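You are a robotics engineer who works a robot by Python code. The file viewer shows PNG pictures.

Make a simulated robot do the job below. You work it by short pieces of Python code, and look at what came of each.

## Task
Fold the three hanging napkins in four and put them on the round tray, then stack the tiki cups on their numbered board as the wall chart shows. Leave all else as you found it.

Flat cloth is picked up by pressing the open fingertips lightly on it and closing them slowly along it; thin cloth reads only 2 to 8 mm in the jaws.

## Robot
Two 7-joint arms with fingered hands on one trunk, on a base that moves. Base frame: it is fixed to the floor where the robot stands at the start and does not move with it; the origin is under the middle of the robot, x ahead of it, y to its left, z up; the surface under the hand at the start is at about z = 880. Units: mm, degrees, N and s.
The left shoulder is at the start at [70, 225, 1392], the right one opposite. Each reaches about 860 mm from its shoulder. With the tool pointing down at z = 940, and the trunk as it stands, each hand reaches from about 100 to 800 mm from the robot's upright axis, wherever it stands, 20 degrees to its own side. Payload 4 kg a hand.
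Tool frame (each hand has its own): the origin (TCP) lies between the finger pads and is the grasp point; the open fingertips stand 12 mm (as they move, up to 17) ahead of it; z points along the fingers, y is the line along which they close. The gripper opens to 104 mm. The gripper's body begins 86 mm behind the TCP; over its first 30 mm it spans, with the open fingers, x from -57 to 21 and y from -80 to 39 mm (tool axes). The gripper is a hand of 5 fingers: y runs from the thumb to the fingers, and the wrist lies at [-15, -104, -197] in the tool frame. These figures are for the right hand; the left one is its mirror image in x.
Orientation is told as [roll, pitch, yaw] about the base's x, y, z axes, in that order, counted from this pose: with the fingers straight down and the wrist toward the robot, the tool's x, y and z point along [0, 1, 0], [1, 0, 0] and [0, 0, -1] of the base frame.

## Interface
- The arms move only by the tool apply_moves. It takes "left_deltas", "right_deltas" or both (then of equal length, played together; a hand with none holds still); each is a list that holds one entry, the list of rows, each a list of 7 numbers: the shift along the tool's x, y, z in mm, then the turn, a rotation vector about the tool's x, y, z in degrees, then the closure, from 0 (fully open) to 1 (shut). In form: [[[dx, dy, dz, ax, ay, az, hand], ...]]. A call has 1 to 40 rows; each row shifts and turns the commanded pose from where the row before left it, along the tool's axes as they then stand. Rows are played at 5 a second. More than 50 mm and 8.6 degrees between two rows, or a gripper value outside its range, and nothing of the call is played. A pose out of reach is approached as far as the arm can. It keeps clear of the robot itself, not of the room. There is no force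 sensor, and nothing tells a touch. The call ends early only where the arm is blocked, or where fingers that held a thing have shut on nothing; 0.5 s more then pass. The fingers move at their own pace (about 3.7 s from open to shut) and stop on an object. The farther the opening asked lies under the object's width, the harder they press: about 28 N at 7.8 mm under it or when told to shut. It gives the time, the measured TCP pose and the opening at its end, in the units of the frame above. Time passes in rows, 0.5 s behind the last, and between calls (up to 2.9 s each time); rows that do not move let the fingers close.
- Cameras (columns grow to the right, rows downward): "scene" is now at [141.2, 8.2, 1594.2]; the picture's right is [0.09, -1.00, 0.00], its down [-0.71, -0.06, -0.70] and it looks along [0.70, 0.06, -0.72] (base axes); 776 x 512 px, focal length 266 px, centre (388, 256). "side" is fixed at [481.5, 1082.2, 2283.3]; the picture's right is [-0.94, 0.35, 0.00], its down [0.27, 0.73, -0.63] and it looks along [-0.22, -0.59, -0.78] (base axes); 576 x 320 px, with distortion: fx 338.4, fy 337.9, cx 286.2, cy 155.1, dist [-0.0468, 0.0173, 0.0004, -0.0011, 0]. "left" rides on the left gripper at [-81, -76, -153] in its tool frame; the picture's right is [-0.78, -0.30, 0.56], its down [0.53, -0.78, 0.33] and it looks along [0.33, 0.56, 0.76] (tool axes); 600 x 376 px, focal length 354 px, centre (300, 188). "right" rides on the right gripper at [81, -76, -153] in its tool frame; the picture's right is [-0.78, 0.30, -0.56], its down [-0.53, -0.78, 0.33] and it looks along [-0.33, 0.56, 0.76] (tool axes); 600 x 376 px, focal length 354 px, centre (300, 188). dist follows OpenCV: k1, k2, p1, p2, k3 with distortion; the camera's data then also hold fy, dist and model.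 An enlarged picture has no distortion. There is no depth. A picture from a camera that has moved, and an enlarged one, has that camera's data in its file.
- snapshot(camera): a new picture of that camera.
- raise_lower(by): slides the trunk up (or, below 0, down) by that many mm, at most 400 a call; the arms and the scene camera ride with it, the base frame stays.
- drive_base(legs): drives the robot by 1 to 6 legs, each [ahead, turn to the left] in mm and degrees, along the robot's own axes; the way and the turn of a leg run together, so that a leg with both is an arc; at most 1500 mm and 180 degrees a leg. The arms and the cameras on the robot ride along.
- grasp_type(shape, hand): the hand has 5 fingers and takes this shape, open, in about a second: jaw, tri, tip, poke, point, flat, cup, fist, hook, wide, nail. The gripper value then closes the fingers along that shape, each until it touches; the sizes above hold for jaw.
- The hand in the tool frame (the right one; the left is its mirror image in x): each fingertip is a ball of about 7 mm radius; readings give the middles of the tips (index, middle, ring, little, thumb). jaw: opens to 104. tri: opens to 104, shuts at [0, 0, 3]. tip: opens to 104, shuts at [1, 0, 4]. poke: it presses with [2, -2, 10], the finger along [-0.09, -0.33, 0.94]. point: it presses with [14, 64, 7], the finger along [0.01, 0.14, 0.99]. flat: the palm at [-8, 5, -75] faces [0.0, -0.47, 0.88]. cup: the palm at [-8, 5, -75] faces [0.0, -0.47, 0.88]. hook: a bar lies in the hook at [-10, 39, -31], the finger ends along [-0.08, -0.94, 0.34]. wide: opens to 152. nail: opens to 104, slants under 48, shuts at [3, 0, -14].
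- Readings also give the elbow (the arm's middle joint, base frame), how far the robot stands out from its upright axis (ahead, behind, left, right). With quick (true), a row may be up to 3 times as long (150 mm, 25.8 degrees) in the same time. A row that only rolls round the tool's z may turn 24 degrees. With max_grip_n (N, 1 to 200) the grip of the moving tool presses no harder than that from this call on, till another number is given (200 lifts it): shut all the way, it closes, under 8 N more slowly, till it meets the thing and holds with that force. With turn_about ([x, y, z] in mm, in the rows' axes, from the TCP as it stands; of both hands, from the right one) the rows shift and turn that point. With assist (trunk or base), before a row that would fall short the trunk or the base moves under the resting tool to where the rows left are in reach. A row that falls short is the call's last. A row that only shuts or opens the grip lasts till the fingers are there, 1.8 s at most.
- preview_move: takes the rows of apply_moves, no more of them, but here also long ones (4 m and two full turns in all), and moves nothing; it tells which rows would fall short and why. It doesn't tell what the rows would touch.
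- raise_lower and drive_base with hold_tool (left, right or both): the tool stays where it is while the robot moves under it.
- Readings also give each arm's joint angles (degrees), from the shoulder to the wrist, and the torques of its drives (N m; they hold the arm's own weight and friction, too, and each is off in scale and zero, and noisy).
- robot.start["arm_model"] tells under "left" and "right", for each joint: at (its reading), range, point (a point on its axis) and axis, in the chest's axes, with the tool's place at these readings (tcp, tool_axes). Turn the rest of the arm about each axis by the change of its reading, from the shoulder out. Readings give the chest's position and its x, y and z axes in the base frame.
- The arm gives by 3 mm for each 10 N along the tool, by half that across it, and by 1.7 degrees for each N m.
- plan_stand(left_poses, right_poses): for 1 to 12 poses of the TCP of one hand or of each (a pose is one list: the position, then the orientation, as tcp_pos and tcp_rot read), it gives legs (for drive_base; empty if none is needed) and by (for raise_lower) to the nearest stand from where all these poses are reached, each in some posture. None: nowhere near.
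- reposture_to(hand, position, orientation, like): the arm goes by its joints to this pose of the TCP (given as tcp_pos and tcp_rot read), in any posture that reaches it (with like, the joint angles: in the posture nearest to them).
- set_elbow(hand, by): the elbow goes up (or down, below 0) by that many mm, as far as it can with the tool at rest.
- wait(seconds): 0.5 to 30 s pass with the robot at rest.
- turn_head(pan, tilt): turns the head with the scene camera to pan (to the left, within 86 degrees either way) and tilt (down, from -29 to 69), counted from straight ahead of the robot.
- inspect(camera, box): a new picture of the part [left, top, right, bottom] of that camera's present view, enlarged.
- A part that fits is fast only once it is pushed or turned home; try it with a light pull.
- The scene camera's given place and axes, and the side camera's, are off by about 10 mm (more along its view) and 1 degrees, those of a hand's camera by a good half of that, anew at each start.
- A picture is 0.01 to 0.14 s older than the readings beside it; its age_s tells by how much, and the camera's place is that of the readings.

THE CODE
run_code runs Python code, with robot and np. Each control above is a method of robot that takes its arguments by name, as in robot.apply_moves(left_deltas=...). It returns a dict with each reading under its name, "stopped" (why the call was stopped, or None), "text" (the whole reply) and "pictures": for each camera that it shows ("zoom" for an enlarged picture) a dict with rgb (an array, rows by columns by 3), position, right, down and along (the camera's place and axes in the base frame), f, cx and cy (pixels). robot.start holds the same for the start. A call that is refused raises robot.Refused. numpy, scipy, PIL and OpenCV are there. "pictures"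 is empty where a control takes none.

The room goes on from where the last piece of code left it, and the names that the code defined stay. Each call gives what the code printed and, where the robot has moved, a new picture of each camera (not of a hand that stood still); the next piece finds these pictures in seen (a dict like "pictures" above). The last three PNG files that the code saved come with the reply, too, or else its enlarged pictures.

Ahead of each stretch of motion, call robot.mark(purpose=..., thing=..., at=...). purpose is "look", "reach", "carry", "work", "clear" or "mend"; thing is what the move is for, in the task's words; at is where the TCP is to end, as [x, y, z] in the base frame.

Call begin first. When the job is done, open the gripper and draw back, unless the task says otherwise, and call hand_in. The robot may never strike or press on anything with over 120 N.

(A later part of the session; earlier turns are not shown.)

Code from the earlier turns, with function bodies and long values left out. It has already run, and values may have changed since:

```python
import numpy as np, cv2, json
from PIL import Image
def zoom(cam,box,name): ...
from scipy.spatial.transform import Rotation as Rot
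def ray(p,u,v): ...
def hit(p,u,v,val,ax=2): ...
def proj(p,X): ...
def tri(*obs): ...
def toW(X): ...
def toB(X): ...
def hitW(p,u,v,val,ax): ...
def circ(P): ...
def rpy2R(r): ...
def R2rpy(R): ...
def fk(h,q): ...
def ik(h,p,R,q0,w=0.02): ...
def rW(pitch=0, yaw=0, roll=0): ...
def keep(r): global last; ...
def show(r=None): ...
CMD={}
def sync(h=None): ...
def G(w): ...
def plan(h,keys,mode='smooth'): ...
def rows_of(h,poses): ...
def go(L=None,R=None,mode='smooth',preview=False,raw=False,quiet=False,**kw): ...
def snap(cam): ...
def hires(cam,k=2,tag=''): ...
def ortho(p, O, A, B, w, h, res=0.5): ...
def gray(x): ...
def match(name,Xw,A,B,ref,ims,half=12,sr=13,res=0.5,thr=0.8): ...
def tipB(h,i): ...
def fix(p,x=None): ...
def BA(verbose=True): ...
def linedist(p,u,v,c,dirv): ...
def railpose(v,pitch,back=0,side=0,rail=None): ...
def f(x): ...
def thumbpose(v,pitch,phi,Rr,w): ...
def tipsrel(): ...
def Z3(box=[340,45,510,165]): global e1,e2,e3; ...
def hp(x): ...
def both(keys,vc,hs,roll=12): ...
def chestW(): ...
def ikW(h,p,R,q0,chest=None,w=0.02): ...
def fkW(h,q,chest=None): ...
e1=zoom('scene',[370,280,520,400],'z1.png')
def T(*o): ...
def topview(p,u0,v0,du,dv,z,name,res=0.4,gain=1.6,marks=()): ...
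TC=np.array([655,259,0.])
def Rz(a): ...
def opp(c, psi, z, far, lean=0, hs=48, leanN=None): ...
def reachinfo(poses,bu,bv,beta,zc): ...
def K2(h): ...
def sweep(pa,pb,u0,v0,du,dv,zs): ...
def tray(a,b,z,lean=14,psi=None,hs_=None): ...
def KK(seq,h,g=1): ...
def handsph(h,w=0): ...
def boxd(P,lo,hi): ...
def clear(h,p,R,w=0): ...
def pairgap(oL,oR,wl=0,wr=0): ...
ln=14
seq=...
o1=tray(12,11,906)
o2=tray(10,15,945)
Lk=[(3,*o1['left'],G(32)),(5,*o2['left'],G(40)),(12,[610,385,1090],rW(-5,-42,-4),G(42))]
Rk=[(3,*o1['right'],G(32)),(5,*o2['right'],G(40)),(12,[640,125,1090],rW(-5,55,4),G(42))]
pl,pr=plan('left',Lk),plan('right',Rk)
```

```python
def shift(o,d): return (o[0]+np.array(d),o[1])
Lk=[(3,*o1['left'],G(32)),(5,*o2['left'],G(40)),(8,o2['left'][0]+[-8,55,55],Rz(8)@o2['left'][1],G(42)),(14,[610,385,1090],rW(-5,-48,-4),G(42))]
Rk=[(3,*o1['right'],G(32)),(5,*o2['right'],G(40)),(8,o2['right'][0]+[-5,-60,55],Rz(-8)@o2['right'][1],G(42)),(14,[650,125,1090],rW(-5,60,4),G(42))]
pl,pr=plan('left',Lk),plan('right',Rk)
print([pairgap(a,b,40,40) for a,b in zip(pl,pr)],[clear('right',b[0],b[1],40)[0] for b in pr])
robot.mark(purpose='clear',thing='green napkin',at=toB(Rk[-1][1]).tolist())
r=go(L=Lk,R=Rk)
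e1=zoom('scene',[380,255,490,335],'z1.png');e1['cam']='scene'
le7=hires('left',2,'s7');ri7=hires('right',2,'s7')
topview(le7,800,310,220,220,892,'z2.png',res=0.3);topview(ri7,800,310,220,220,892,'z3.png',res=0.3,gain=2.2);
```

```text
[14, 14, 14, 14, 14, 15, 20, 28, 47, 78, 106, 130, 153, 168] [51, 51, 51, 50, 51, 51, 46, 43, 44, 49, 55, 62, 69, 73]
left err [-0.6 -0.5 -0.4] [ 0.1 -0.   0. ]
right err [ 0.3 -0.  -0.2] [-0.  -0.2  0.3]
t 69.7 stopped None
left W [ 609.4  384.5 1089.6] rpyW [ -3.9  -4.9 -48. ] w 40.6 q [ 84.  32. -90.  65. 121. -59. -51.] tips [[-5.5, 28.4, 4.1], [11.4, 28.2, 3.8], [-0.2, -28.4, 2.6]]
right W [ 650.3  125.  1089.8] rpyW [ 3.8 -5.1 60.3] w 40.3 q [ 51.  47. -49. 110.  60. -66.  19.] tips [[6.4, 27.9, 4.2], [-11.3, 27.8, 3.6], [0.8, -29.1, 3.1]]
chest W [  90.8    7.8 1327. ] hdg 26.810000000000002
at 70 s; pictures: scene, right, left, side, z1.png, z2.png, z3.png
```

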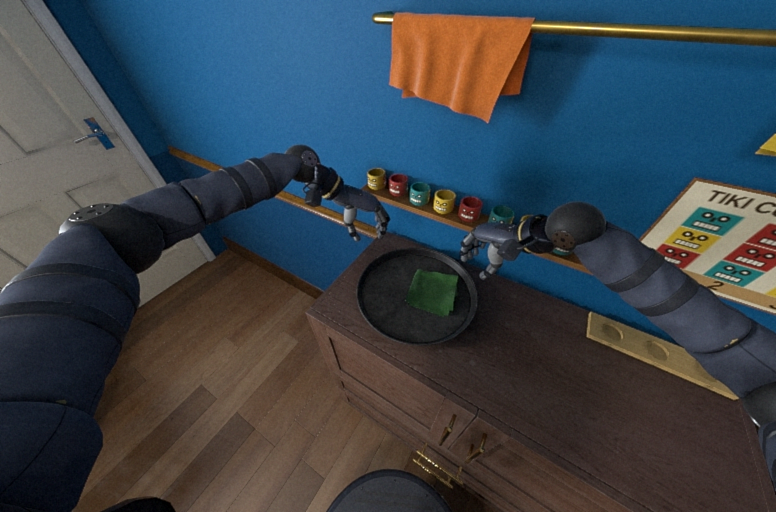

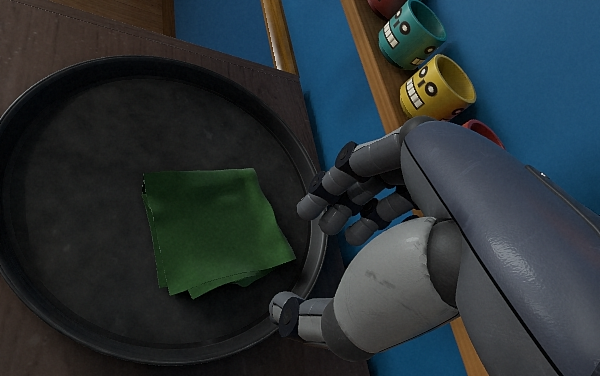

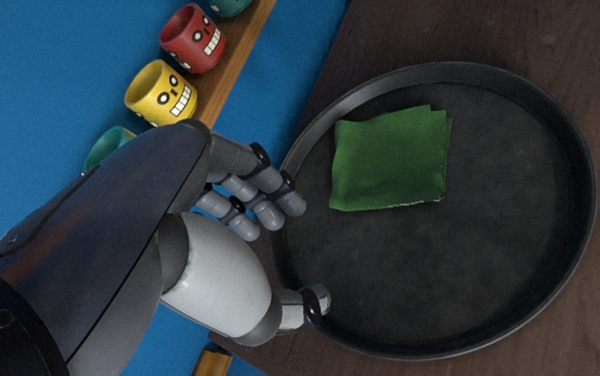

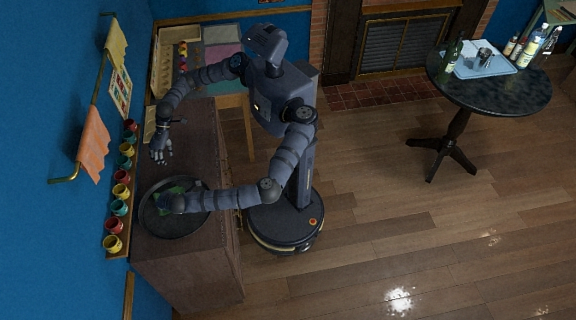

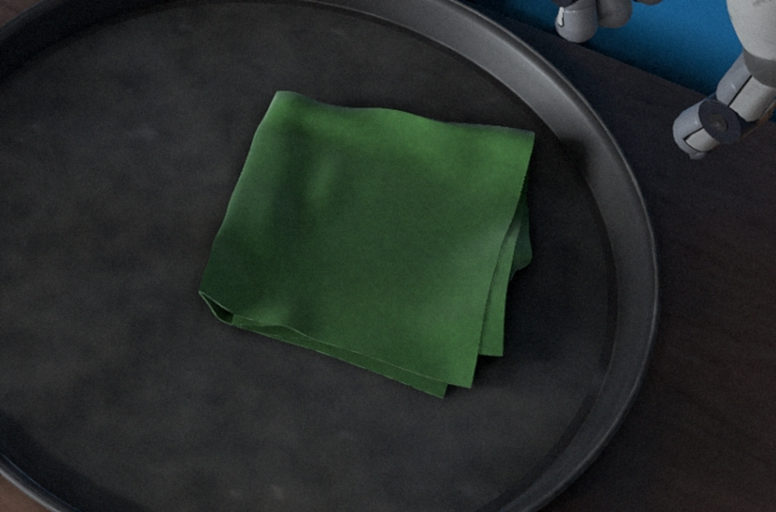

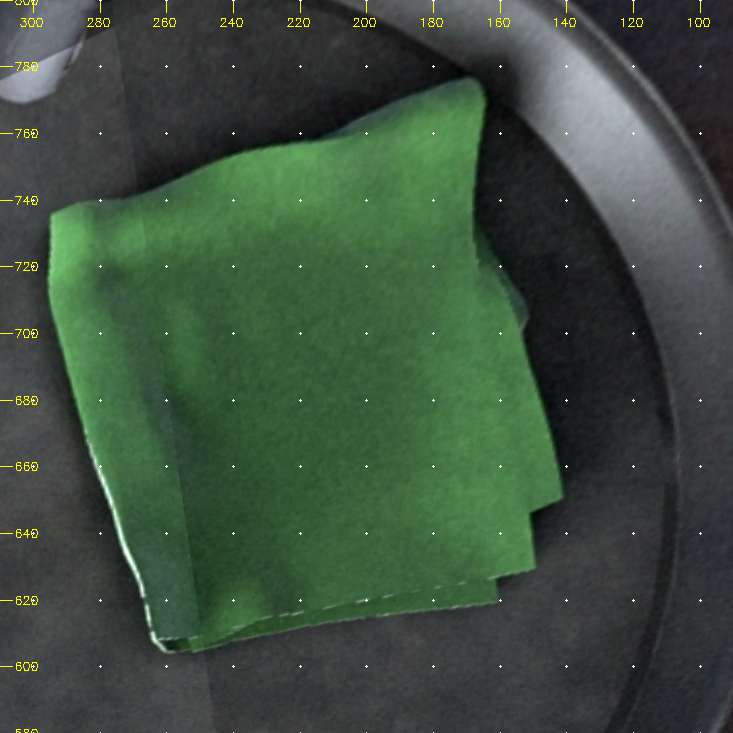

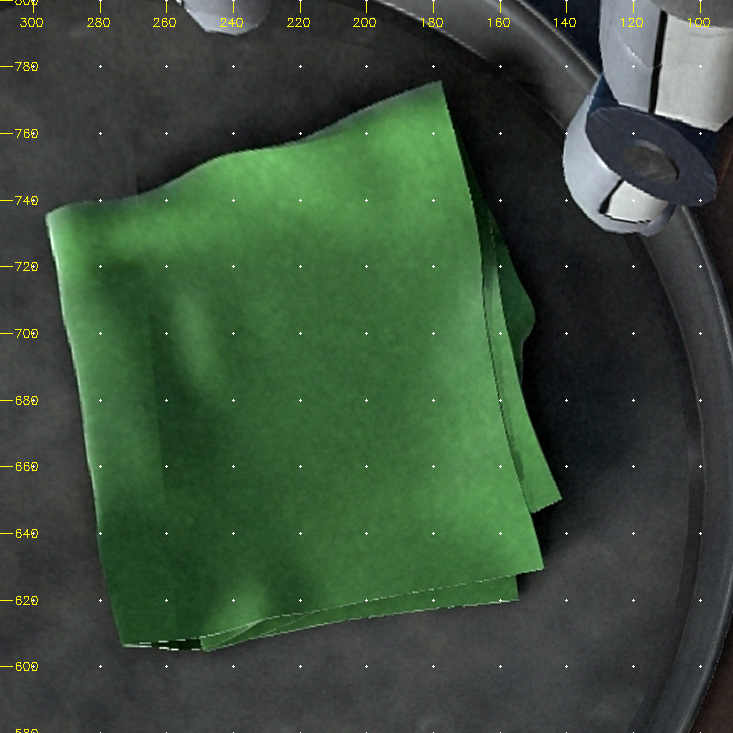

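```python
g1=zoom('right',[150,230,310,320],'z1.png');g1['cam']='right'
g2=zoom('left',[320,90,470,220],'z2.png');g2['cam']='left'
g3=zoom('right',[120,155,230,300],'z3.png');g3['cam']='right'
for n in ('z1.png','z3.png'):
    im=np.array(Image.open(n)).astype(float);Image.fromarray(np.clip((im/255)**0.7*330,0,255).astype(np.uint8)).resize((1200,752),Image.BICUBIC).save(n)
```

```text
at 70 s; pictures: z2.png, z1.png, z3.png
```

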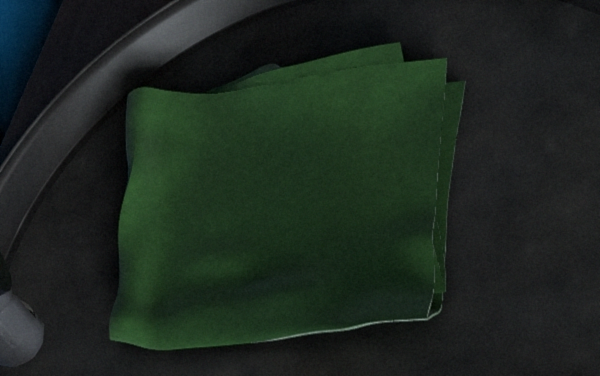

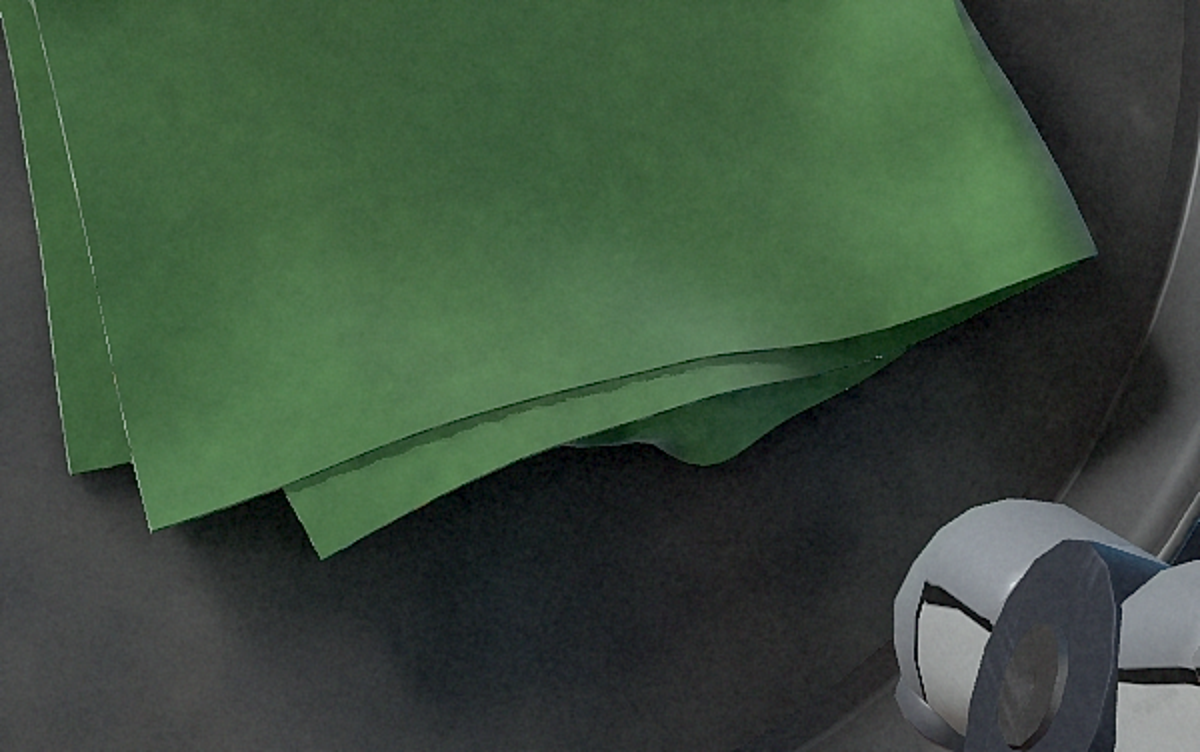

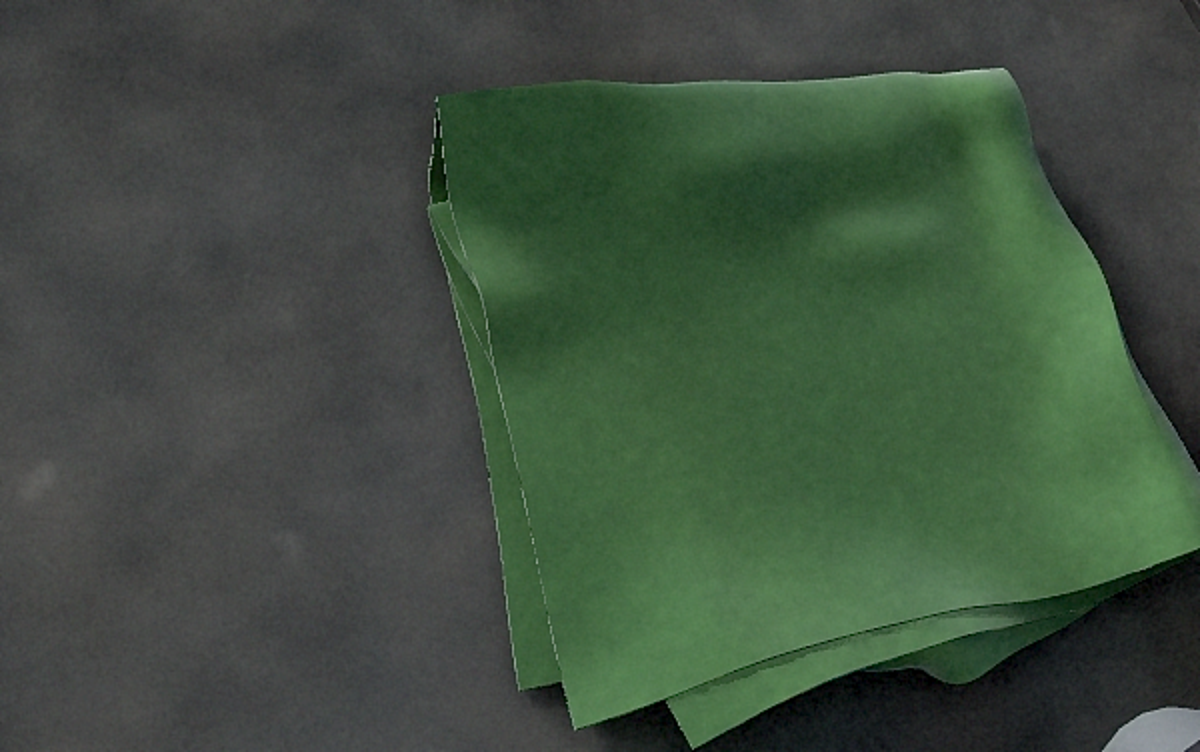

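```python
print('B',T((g1,547.5,127.5),(e1,534,132)))
print('outer top K',T((g1,75,265),(e1,471,388),(g2,446,58)))
print('outer bot K',T((g1,35,237),(e1,444,397),(g2,465,81)))
print('inner K',T((g1,161,279),(e1,502,355),(g2,400,43)))
print('bump',T((g1,355,232),(e1,531,262),(g2,272,64)))
print('H outer',T((g3,219,48),(e1,199,291),(g2,429,319)))
print('M',T((g3,503,34),(e1,277,91),(g2,110,340)))
g4=zoom('side',[150,175,205,215],'z1.png');g4['cam']='side'
g5=zoom('right',[225,215,315,300],'z2.png');g5['cam']='right'
im=np.array(Image.open('z2.png')).astype(float);Image.fromarray(np.clip((im/255)**0.6*330,0,255).astype(np.uint8)).save('z2.png')
```

```text
B (array([769.7, 175.4, 900.2]), [0.0, 0.0])
outer top K (array([630.6, 147.3, 888.7]), [0.4, 0.5, 0.5])
outer bot K (array([622. , 155.8, 885.2]), [0.4, 0.3, 0.2])
inner K (array([650.6, 141.7, 891.9]), [0.1, 0.2, 0.1])
bump (array([706.9, 150. , 888.8]), [0.4, 0.9, 0.8])
H outer (array([604.6, 267.7, 901.7]), [0.5, 0.4, 0.2])
M (array([734.7, 295.5, 893.1]), [0.3, 0.3, 0.0])
at 70 s; pictures: z1.png, z2.png
```

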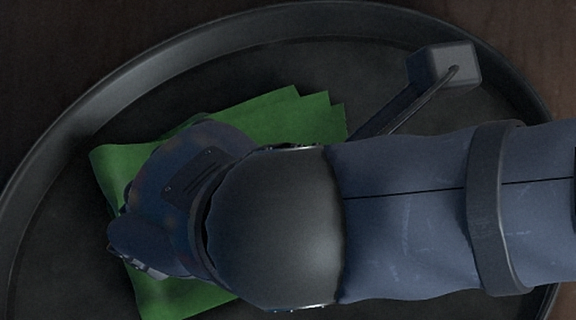

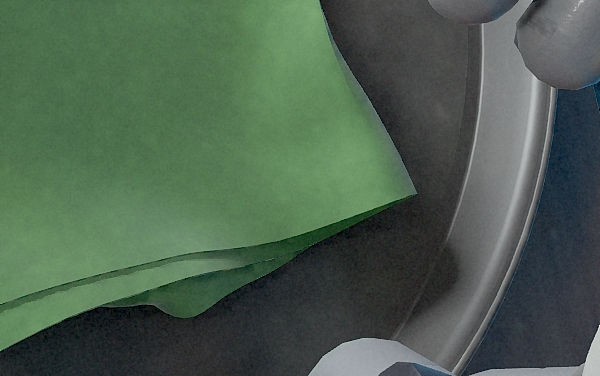

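```python
def tipsT(h,w):
    sx=1 if h=='right' else -1
    return np.array([6*sx,w/2+7.3,4.1]),np.array([-11*sx,w/2+7.3,4.0]),np.array([0,-w/2-8.2,3.0])
def pinchpose(h,yaw,lean,leanpsi,w,fixed,xy,zt,zf):
    # pose with the thumb's underside at zt and the fingers' at zf; 'fixed' names the tip that stands at xy
    def make(t): return Rz(leanpsi)@Rot.from_euler('y',-lean,degrees=True).as_matrix()@Rz(-leanpsi)@rW(t,yaw,0)
    I,M,Tb=tipsT(h,w);ts=np.linspace(-25,25,201)
    err=[abs((min((make(t)@I)[2],(make(t)@M)[2])-(make(t)@Tb)[2])-(zf-zt)) for t in ts]
    R=make(ts[int(np.argmin(err))])
    ref={'thumb':Tb,'fingers':np.array([0,I[1],I[2]]),'mid':np.array([0,0,3.5])}[fixed]
    p=np.array([xy[0],xy[1],0.])-R@ref;p[2]=zt+7-(R@Tb)[2]
    return p,R
sync()
ps=12
def nearP(w): return pinchpose('left',ps-90,4,ps,w,'thumb',(658,182.5),885.5,889)
def farP(w): return pinchpose('right',ps+90,10,ps,w,'fingers',(747,199),891.5,886)
for w in (34,20,2):
    a=nearP(w);b=farP(min(w,28));print(w,a[0],R2rpy(a[1]),b[0],R2rpy(b[1]),clear('right',*b,w),clear('left',*a,w),pairgap(a,b,w,w))
a=nearP(34);b=farP(28)
Lk=[(6,[615,260,985],rW(0,-70,0),G(34)),(11,a[0]+[0,0,22],a[1],G(34))]
Rk=[(6,[712,150,985],rW(-2,85,4),G(28)),(11,b[0]+[0,0,22],b[1],G(28))]
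pl,pr=plan('left',Lk),plan('right',Rk)
print([pairgap(x,y,34,30) for x,y in zip(pl,pr)],[clear('right',y[0],y[1],30)[0] for y in pr])
pv=go(L=Lk,R=Rk,preview=True)
```

```text
34 [662.8 158.2 898. ] [  4.   -5.7 -78.4] [750.4 178.3 899.7] [-10.    4.4 101.2] (-3, 65, 5) (97, 142, 20) -1
20 [661.3 165.2 898. ] [  4.   -8.  -78.6] [749.5 182.3 899.7] [-10.    5.4 101. ] (-2, 66, 13) (100, 145, 34) -2
2 [659.3 174.6 898. ] [  4.2 -16.5 -79.2] [747.6 191.6 899.6] [-10.2  11.1 100. ] (6, 72, 25) (105, 150, 55) -2
[154, 132, 108, 84, 57, 35, 20, 17, 6, 0, -1] [68, 59, 49, 39, 28, 19, 7, -2, -5, -4, -3]
rows 11 {'left': (np.float64(31.7), np.float64(4.6)), 'right': (np.float64(24.3), np.float64(5.7))}
every row is in reach
left fingertips at the last pose, as now bent (base frame): [[675.0, 17.0, 919.0], [692.0, 18.0, 920.0], [709.0, 19.0, 924.0], [723.0, 19.0, 938.0], [679.0, 73.0, 914.0]]
right fingertips at the last pose, as now bent (base frame): [[763.0, 78.0, 915.0], [780.0, 78.0, 918.0], [795.0, 79.0, 924.0], [808.0, 83.0, 938.0], [770.0, 21.0, 921.0]]
at 70 s; pictures: scene, side
```

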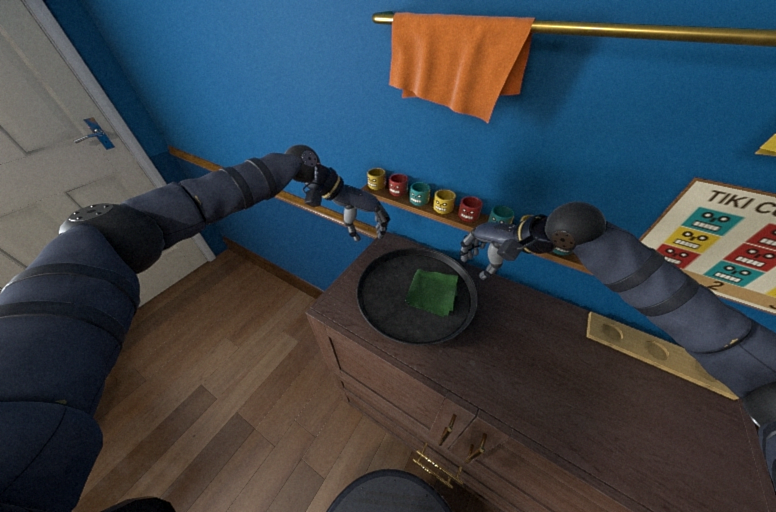

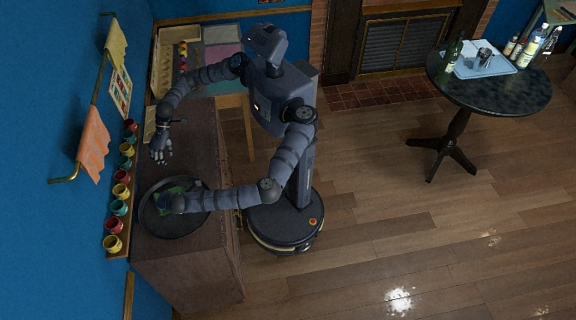

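```python
def nearP(w): return pinchpose('left',8-90,19,8,w,'mid',(649,164),886,886.5)
def farP(w): return pinchpose('right',6+90,19,8,w,'fingers',(748,198),891,886.5)
for w in (28,15,2):
    a=nearP(w);b=farP(w);print(w,a[0],R2rpy(a[1]),b[0],R2rpy(b[1]),clear('right',*b,w),clear('left',*a,w),pairgap(a,b,w,w))
a=nearP(28);b=farP(28)
Lk=[(6,[600,255,985],Rz(10)@a[1],G(28)),(11,a[0]+[0,0,22],a[1],G(28))]
Rk=[(6,[708,150,985],Rz(-10)@b[1],G(28)),(11,b[0]+[0,0,22],b[1],G(28))]
pl,pr=plan('left',Lk),plan('right',Rk)
print([pairgap(x,y,30,30) for x,y in zip(pl,pr)],[clear('right',y[0],y[1],30)[0] for y in pr])
pv=go(L=Lk,R=Rk,preview=True)
```

```text
28 [647.8 164.1 897.6] [ 19.1  -4.5 -83.5] [748.6 176.8 900.1] [-19.    1.9  95.2] (32, 74, 8) (132, 171, 27) 14
15 [647.8 164.3 897.6] [ 19.1  -6.6 -84.3] [747.9 183.4 900. ] [-19.    2.9  94.9] (33, 74, 18) (133, 172, 34) 15
2 [647.8 164.6 897.6] [ 19.4 -11.3 -86. ] [747.2 190.  900. ] [-19.1   5.   94.2] (34, 74, 29) (133, 173, 42) 15
[153, 127, 102, 77, 53, 36, 26, 23, 21, 15, 14] [71, 66, 62, 57, 52, 48, 47, 42, 37, 31, 27]
rows 11 {'left': (np.float64(32.5), np.float64(7.0)), 'right': (np.float64(23.9), np.float64(7.2))}
every row is in reach
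left fingertips at the last pose, as now bent (base frame): [[660.0, 26.0, 917.0], [676.0, 25.0, 922.0], [692.0, 25.0, 930.0], [701.0, 24.0, 948.0], [669.0, 81.0, 915.0]]
right fingertips at the last pose, as now bent (base frame): [[765.0, 77.0, 915.0], [781.0, 76.0, 921.0], [795.0, 75.0, 930.0], [806.0, 78.0, 946.0], [765.0, 20.0, 920.0]]
at 70 s; pictures: scene, side
```

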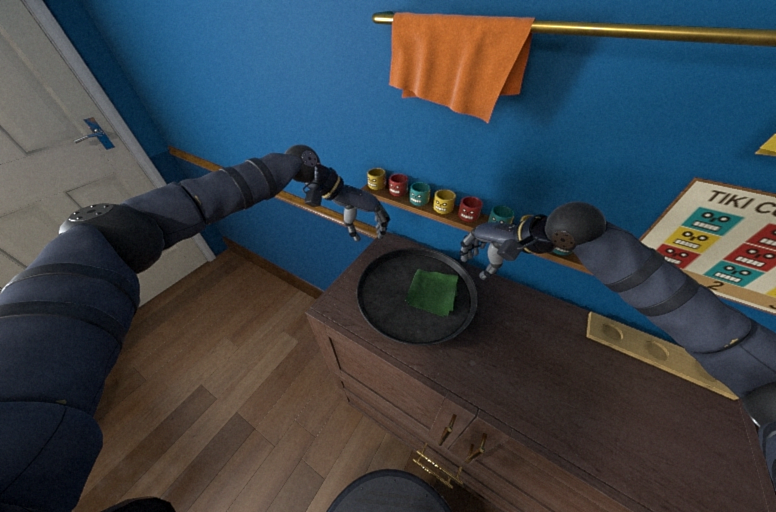

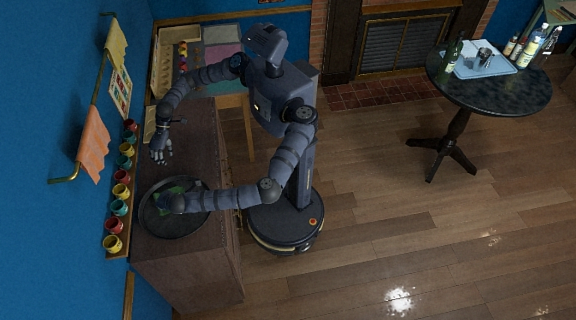

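```python
def nearP(w): return pinchpose('left',10-90,24,8,w,'mid',(660,167),886,886.5)
for w in (28,2):
    a=nearP(w);b=farP(w);print(w,a[0],R2rpy(a[1]),[a[0]+a[1]@t for t in tipsT('left',w)],[b[0]+b[1]@t for t in tipsT('right',w)],clear('left',*a,w),pairgap(a,b,w,w))
a=nearP(28);b=farP(28)
Lk=[(6,[605,255,985],Rz(10)@a[1],G(28)),(12,a[0]+[0,0,22],a[1],G(28))]
Rk=[(6,[708,150,985],Rz(-10)@b[1],G(28)),(12,b[0]+[0,0,22],b[1],G(28))]
pl,pr=plan('left',Lk),plan('right',Rk)
gaps=[pairgap(x,y,30,30) for x,y in zip(pl,pr)];print(gaps)
if min(gaps)>=7:
    robot.mark(purpose='mend',thing='green napkin',at=toB(Rk[-1][1]).tolist())
    r=go(L=Lk,R=Rk);Z3([380,245,500,335])
```

```text
28 [658.5 167.1 897.7] [ 24.1  -5.2 -82.1] [array([657.8, 145. , 893.5]), array([673. , 147.8, 900.5]), array([656.8, 188.9, 893. ])] [array([742.4, 197.4, 893.5]), array([758.3, 199.1, 899.2]), array([751.6, 154.7, 898. ])] (129, 162, 31) 11
2 [658.5 167.6 897.7] [ 24.6 -12.9 -85.7] [array([655.5, 157.9, 893.5]), array([670.7, 160.6, 900.5]), array([659.1, 176. , 893. ])] [array([742.4, 197.4, 893.5]), array([758.3, 199.1, 899.1]), array([748.9, 180.7, 898. ])] (131, 165, 46) 12
[152, 126, 99, 75, 53, 35, 25, 21, 18, 20, 13, 11]
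left err [-0.3 -0.6  0.1] [ 0.1  0.1 -0.1]
right err [-0.8 -0.3  0.3] [-0.1  0.1 -0.1]
t 72.5 stopped None
left W [658.2 166.5 919.8] rpyW [ 24.   -5.  -82.2] w 28.9 q [ 65.   8. -91.  60. 106. -36. -84.] tips [[-5.8, 19.7, 4.0], [10.5, 20.9, 4.2], [0.3, -21.1, 3.1]]
right W [747.8 176.5 922.4] rpyW [-18.9   2.   95.1] w 28.1 q [ 54.  30. -63.  68.  68. -46. -46.] tips [[6.3, 20.3, 3.5], [-11.6, 21.3, 4.3], [-0.1, -21.9, 3.2]]
chest W [  90.8    7.7 1326.9] hdg 26.82
at 72 s; pictures: scene, right, left, side, z1.png, z2.png, z3.png
```

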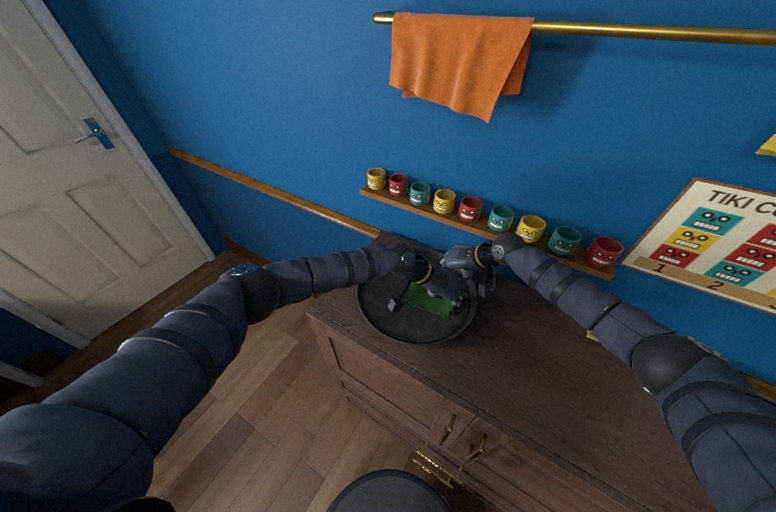

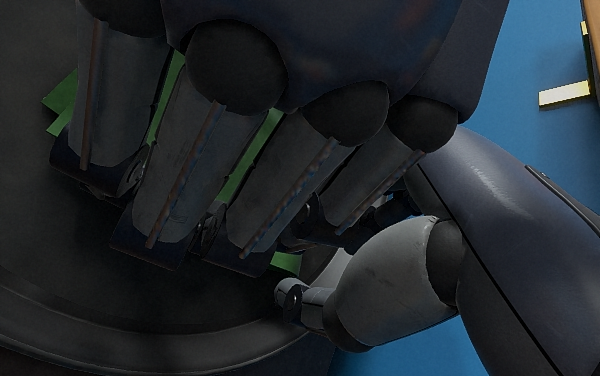

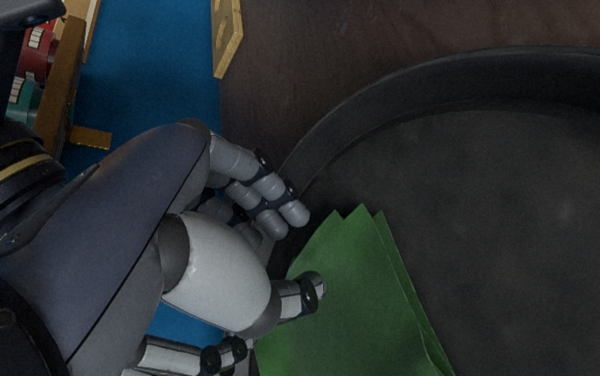

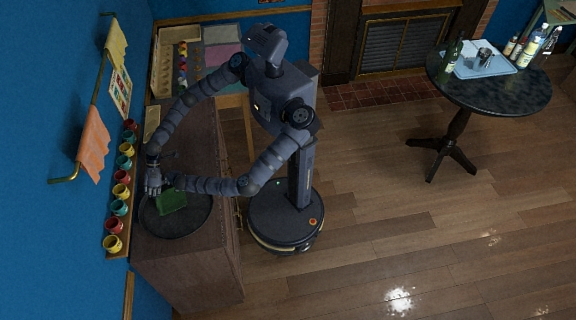

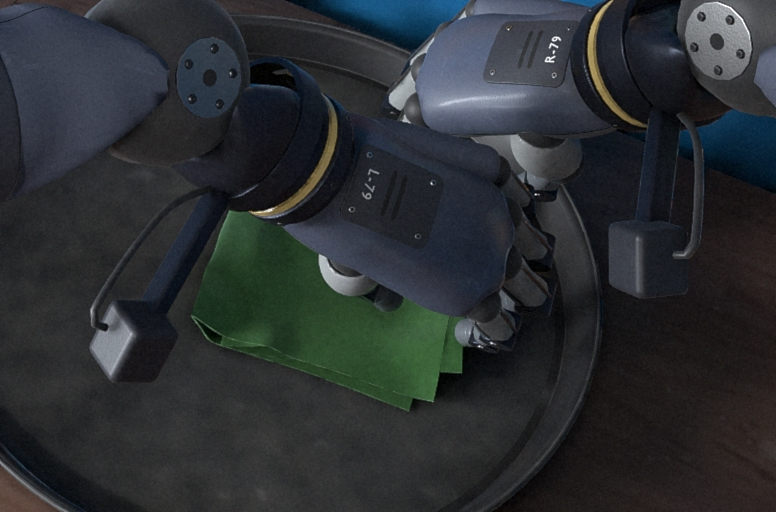

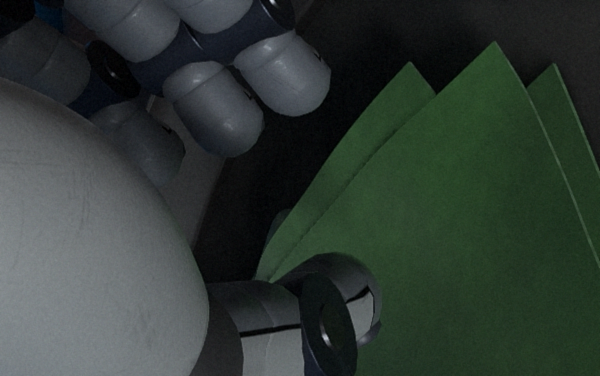

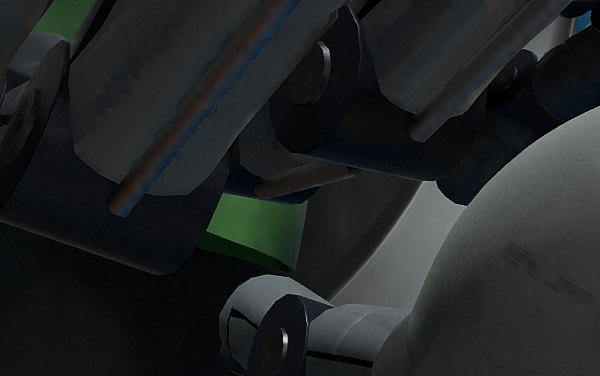

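```python
def nearP(w): return pinchpose('left',10-90,24,8,w,'mid',(660,169),885.5,886)
ws=[24,20,16,12,8,4,0]
Lk=[(3,*nearP(28),G(28))]+[(4+i,*nearP(w),G(w)) for i,w in enumerate(ws)]
Rk=[(3,*farP(28),G(28))]+[(4+i,*farP(w),G(w)) for i,w in enumerate(ws)]
Lk+=[(12,None,None,1),(16,Lk[-1][1]+[-3,14,32],None,1)];Rk+=[(12,None,None,1),(16,Rk[-1][1]+[-3,12,32],None,1)]
robot.mark(purpose='mend',thing='green napkin',at=toB(Rk[-1][1]).tolist())
r=go(L=Lk,R=Rk,mode='lin',max_grip_n=15);Z3([380,245,500,335])
```

```text
left err [-0.3 -0.4  0. ] [-0.   0.2 -0. ]
right err [-0.8 -0.6 -0.2] [-0.   0.2 -0.3]
STOPPED stopped in row 16 (left hand): the held thing left the tool; the commanded pose is now the measured one
t 76.2 stopped stopped in row 16 (left hand): the held thing left the tool; the commanded pose is now the measured one
left W [655.2 183.3 929.2] rpyW [ 24.6 -14.5 -86.4] w 0.0 q [  60.   10.  -80.   55.  118.  -45. -103.] tips [[-6.0, 5.1, 4.6], [11.8, 3.0, 4.4], [1.0, -3.6, 3.9]]
right W [743.4 202.4 931.8] rpyW [-18.9   5.5  93.7] w 0.0 q [ 57.  25. -65.  66.  62. -50. -40.] tips [[7.9, 4.4, 6.1], [-11.0, 3.3, 4.3], [-1.2, -5.2, 3.9]]
chest W [  90.8    7.7 1326.6] hdg 26.82
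at 77 s; pictures: scene, right, left, side, z1.png, z2.png, z3.png
```

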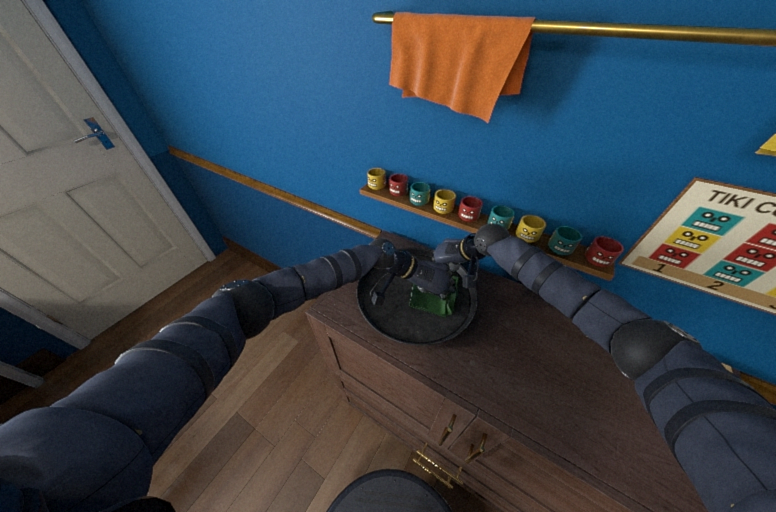

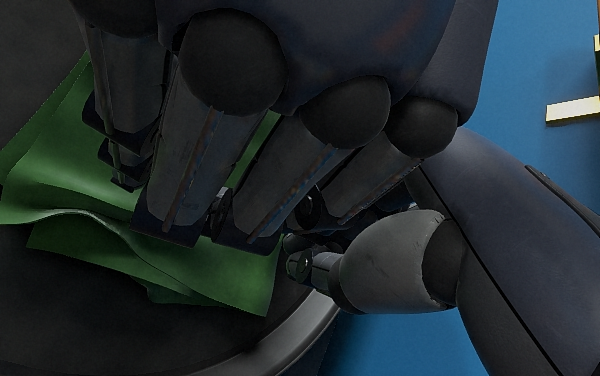

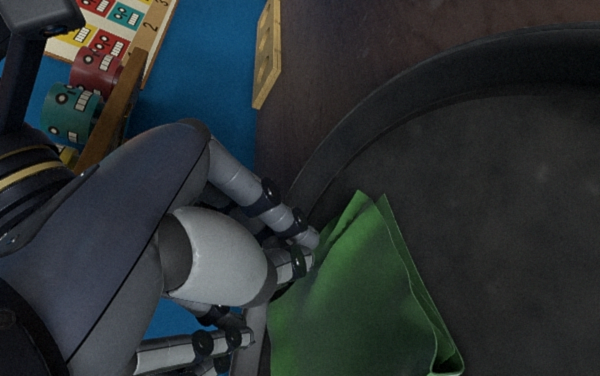

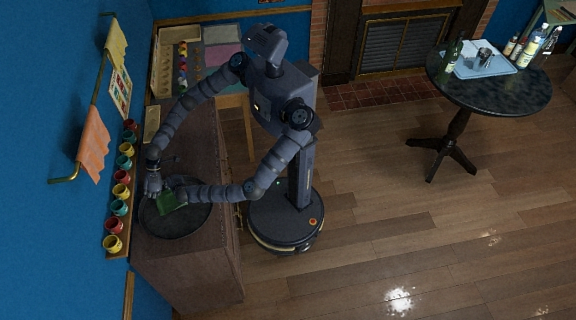

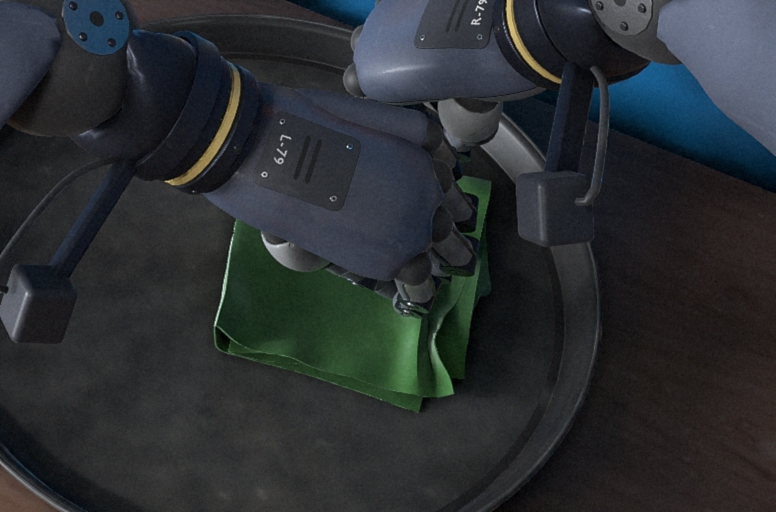

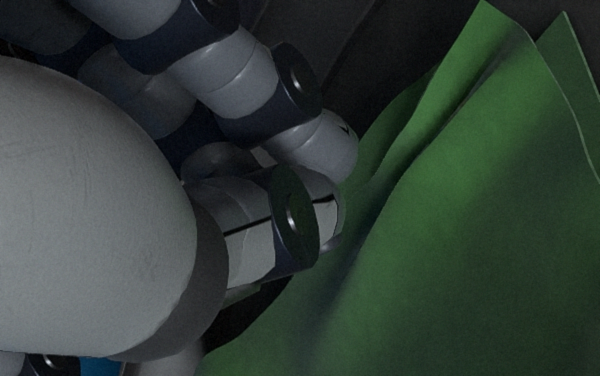

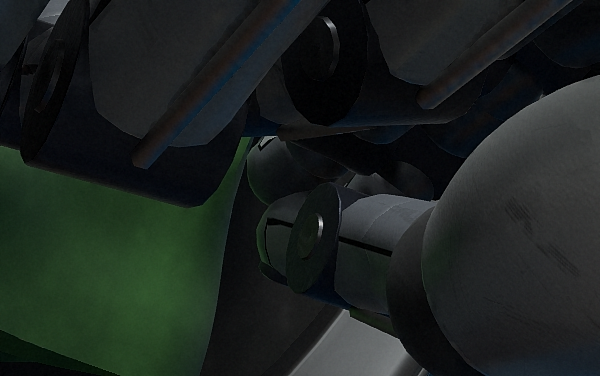

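```python
sync();CMD['left']['g']=CMD['right']['g']=1
ri8=hires('right',2,'s8');le8=hires('left',2,'s8')
def bright(im,g=0.65,k=330): return np.clip((im.astype(float)/255)**g*k,0,255).astype(np.uint8)
Image.fromarray(bright(ri8['rgb'][:,:800])).save('z1.png')
topview(ri8,800,310,220,220,890,'z2.png',res=0.3,gain=2.6);topview(e1,800,310,220,220,890,'z3.png',res=0.3,gain=1.8);
```

```text
at 79 s; pictures: z1.png, z2.png, z3.png
```

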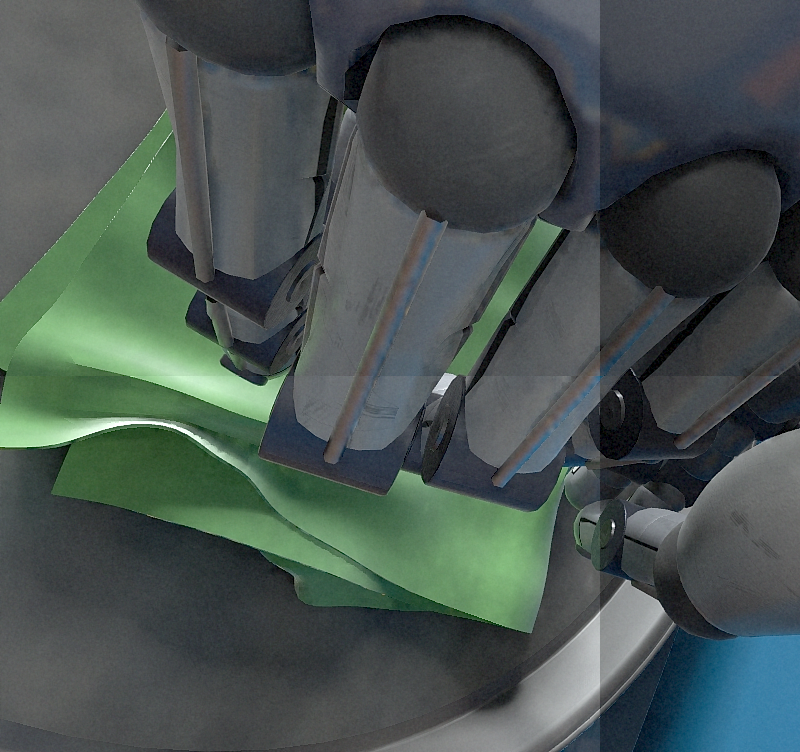

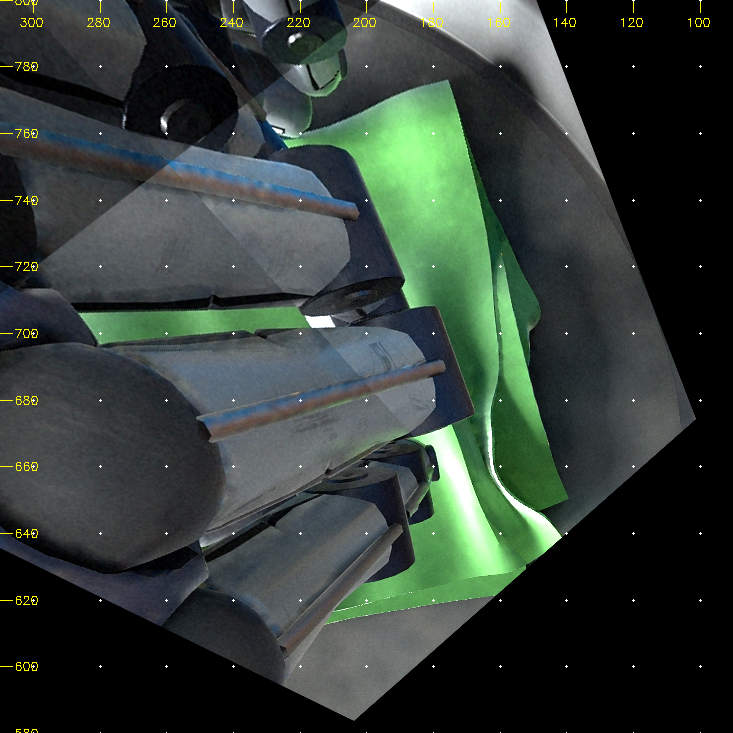

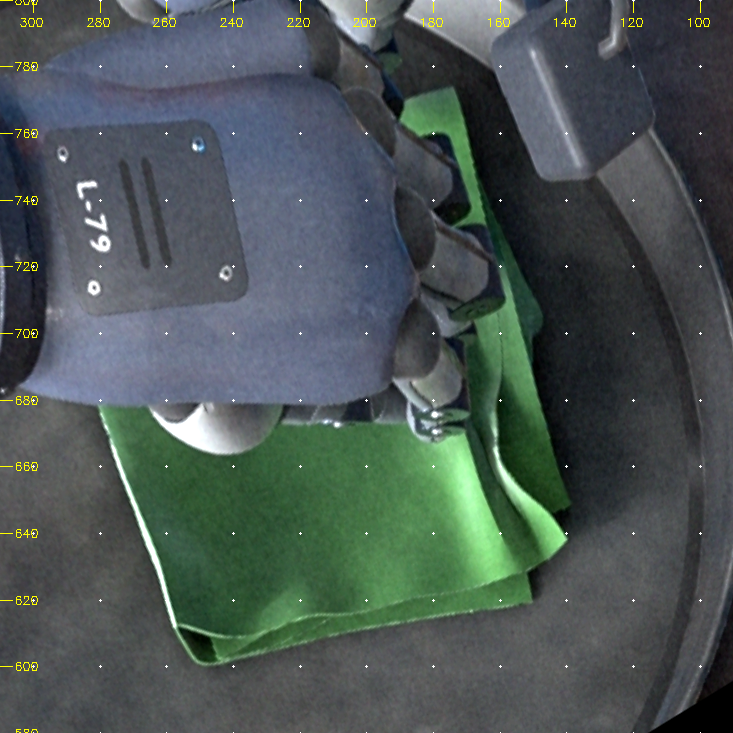

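```python
ZF=883.5
def nearP(w): return pinchpose('left',10-90,24,8,w,'mid',(660,169.5),ZF-1.8,ZF-1.8)
def farP(w): return pinchpose('right',6+90,19,8,w,'mid',(746,199),ZF-1.8,ZF-1.8)
def damp(f,w):  # keep most of the first tilt while closing
    return f(w)
ws=[25,21,17,13,9,5,0]
Lk=[(5,nearP(29)[0]+[0,0,24],nearP(29)[1],G(29)),(7,nearP(29)[0]+[0,0,5],None,G(29)),(8,*nearP(29),G(29)),(9,None,None,G(29))]+[(10+i,*nearP(max(w,8)),G(w)) for i,w in enumerate(ws)]
Rk=[(5,farP(29)[0]+[0,0,24],farP(29)[1],G(29)),(7,farP(29)[0]+[0,0,5],None,G(29)),(8,*farP(29),G(29)),(9,None,None,G(29))]+[(10+i,*farP(max(w,8)),G(w)) for i,w in enumerate(ws)]
Lk+=[(18,None,None,1)];Rk+=[(18,None,None,1)]
pl,pr=plan('left',Lk,'lin'),plan('right',Rk,'lin')
print(min(pairgap(x,y,30,30) for x,y in zip(pl,pr)),min(clear('right',y[0],y[1],30) for y in pr))
robot.mark(purpose='mend',thing='green napkin',at=toB(Rk[-2][1]).tolist())
r=go(L=Lk,R=Rk,mode='lin',max_grip_n=20);Z3([380,245,500,335])
```

```text
9 (28, 79, 29)
left err [-0.5 -1.2  4. ] [-0.3 -0.3 -0.2]
right err [-1.3  0.6  4. ] [ 0.2 -0.1  0.2]
t 83.2 stopped None
left W [658.  168.6 897.2] rpyW [ 24.5  -8.7 -83.8] w 7.0 q [ 59.   7. -84.  53. 111. -39. -97.] tips [[-6.1, 11.1, 3.7], [11.2, 9.4, 2.9], [-1.1, -2.4, 0.1]]
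right W [743.6 199.  897.1] rpyW [-19.3  -7.4  98.6] w 7.8 q [ 48.  26. -57.  61.  81. -39. -65.] tips [[5.3, 11.1, 3.6], [-11.1, 10.4, 2.9], [1.1, -2.1, -1.3]]
chest W [  88.7    7.2 1326.6] hdg 26.82
at 83 s; pictures: scene, right, left, side, z1.png, z2.png, z3.png
```

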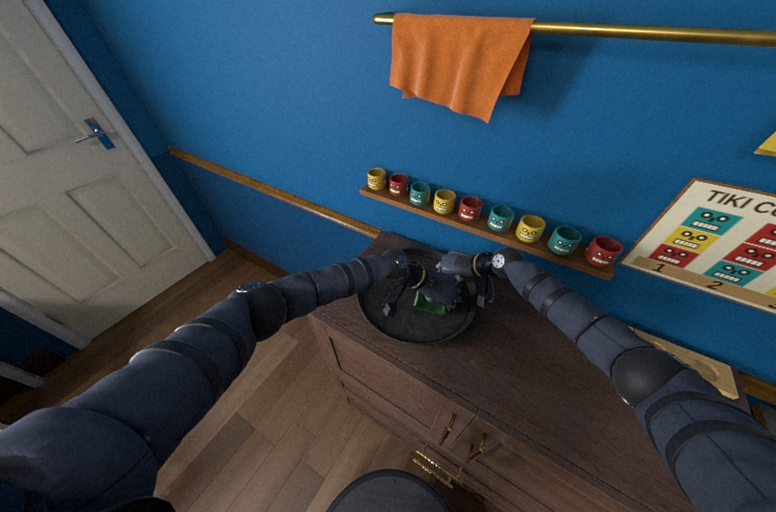

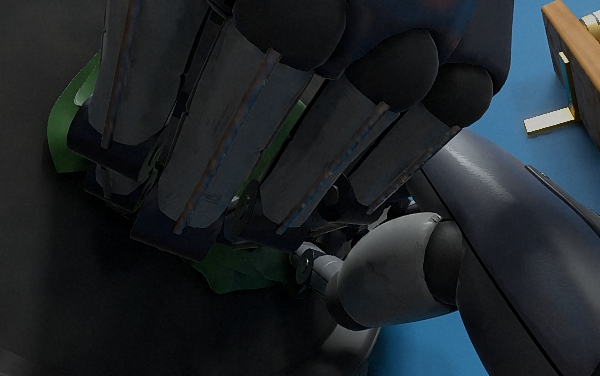

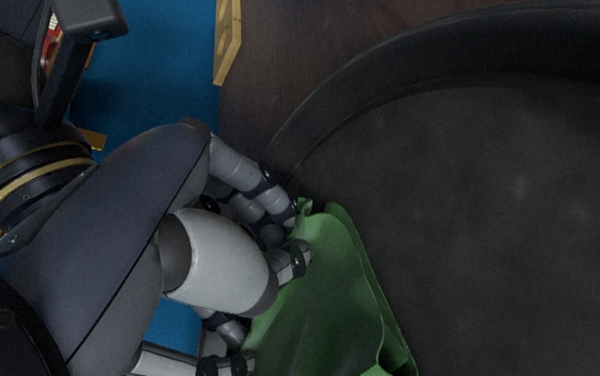

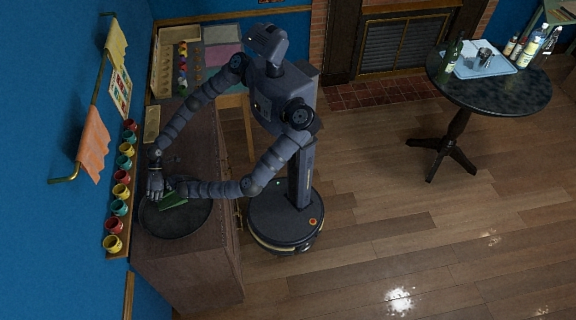

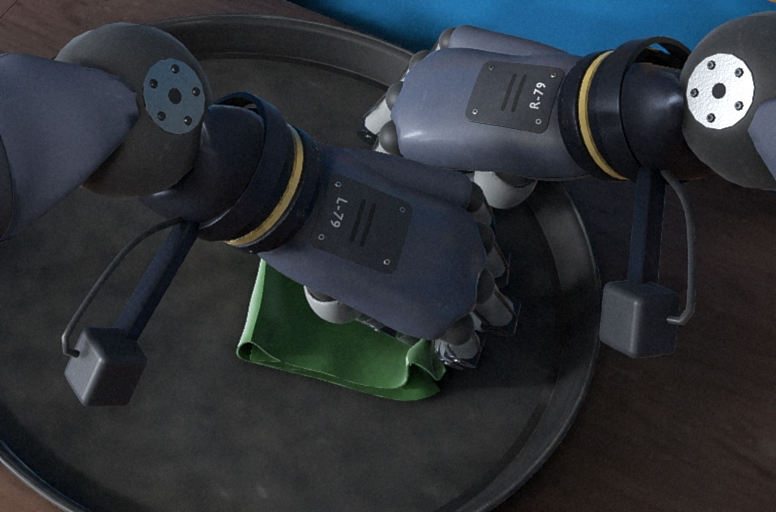

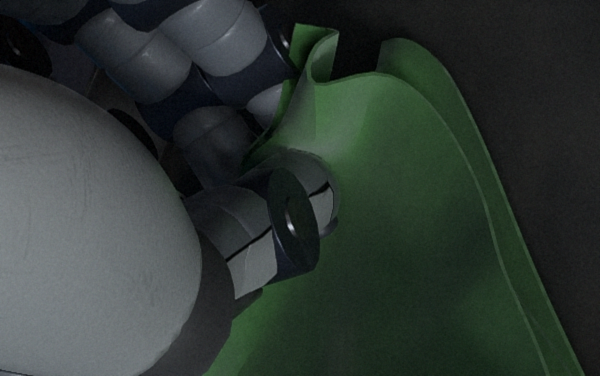

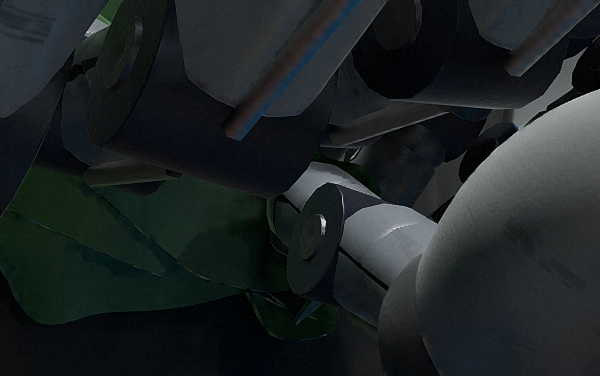

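```python
Lk=[(2,CMD['left']['p']+[0,0,8],None,1),(6,CMD['left']['p']+[-3,12,40],None,1)];Rk=[(2,CMD['right']['p']+[0,0,8],None,1),(6,CMD['right']['p']+[-3,12,40],None,1)]
robot.mark(purpose='mend',thing='green napkin',at=toB(Rk[-1][1]).tolist())
r=go(L=Lk,R=Rk,mode='lin');Z3([380,245,500,335])
ri8=hires('right',2,'s8');Image.fromarray(bright(ri8['rgb'][:,:800])).save('z3.png')
```

```text
left err [-0.3 -0.1  0.2] [-0.1 -0.1 -0.2]
right err [-0.1  0.4  0.3] [-0.2 -0.1  0.1]
t 85.0 stopped None
left W [655.2 181.7 933.4] rpyW [ 24.3  -8.5 -83.8] w 4.4 q [ 64.  11. -86.  61. 111. -39. -91.] tips [[-6.2, 8.5, 4.8], [11.0, 7.9, 3.0], [-1.3, -4.9, 2.0]]
right W [741.8 210.9 933.4] rpyW [-19.2  -7.1  98.5] w 4.7 q [ 51.  27. -58.  66.  77. -42. -57.] tips [[6.6, 12.3, 4.5], [-10.8, 6.8, 3.1], [2.2, -1.7, 0.4]]
chest W [  90.5    8.  1326.3] hdg 26.810000000000002
at 85 s; pictures: scene, right, left, side, z1.png, z2.png, z3.png
```

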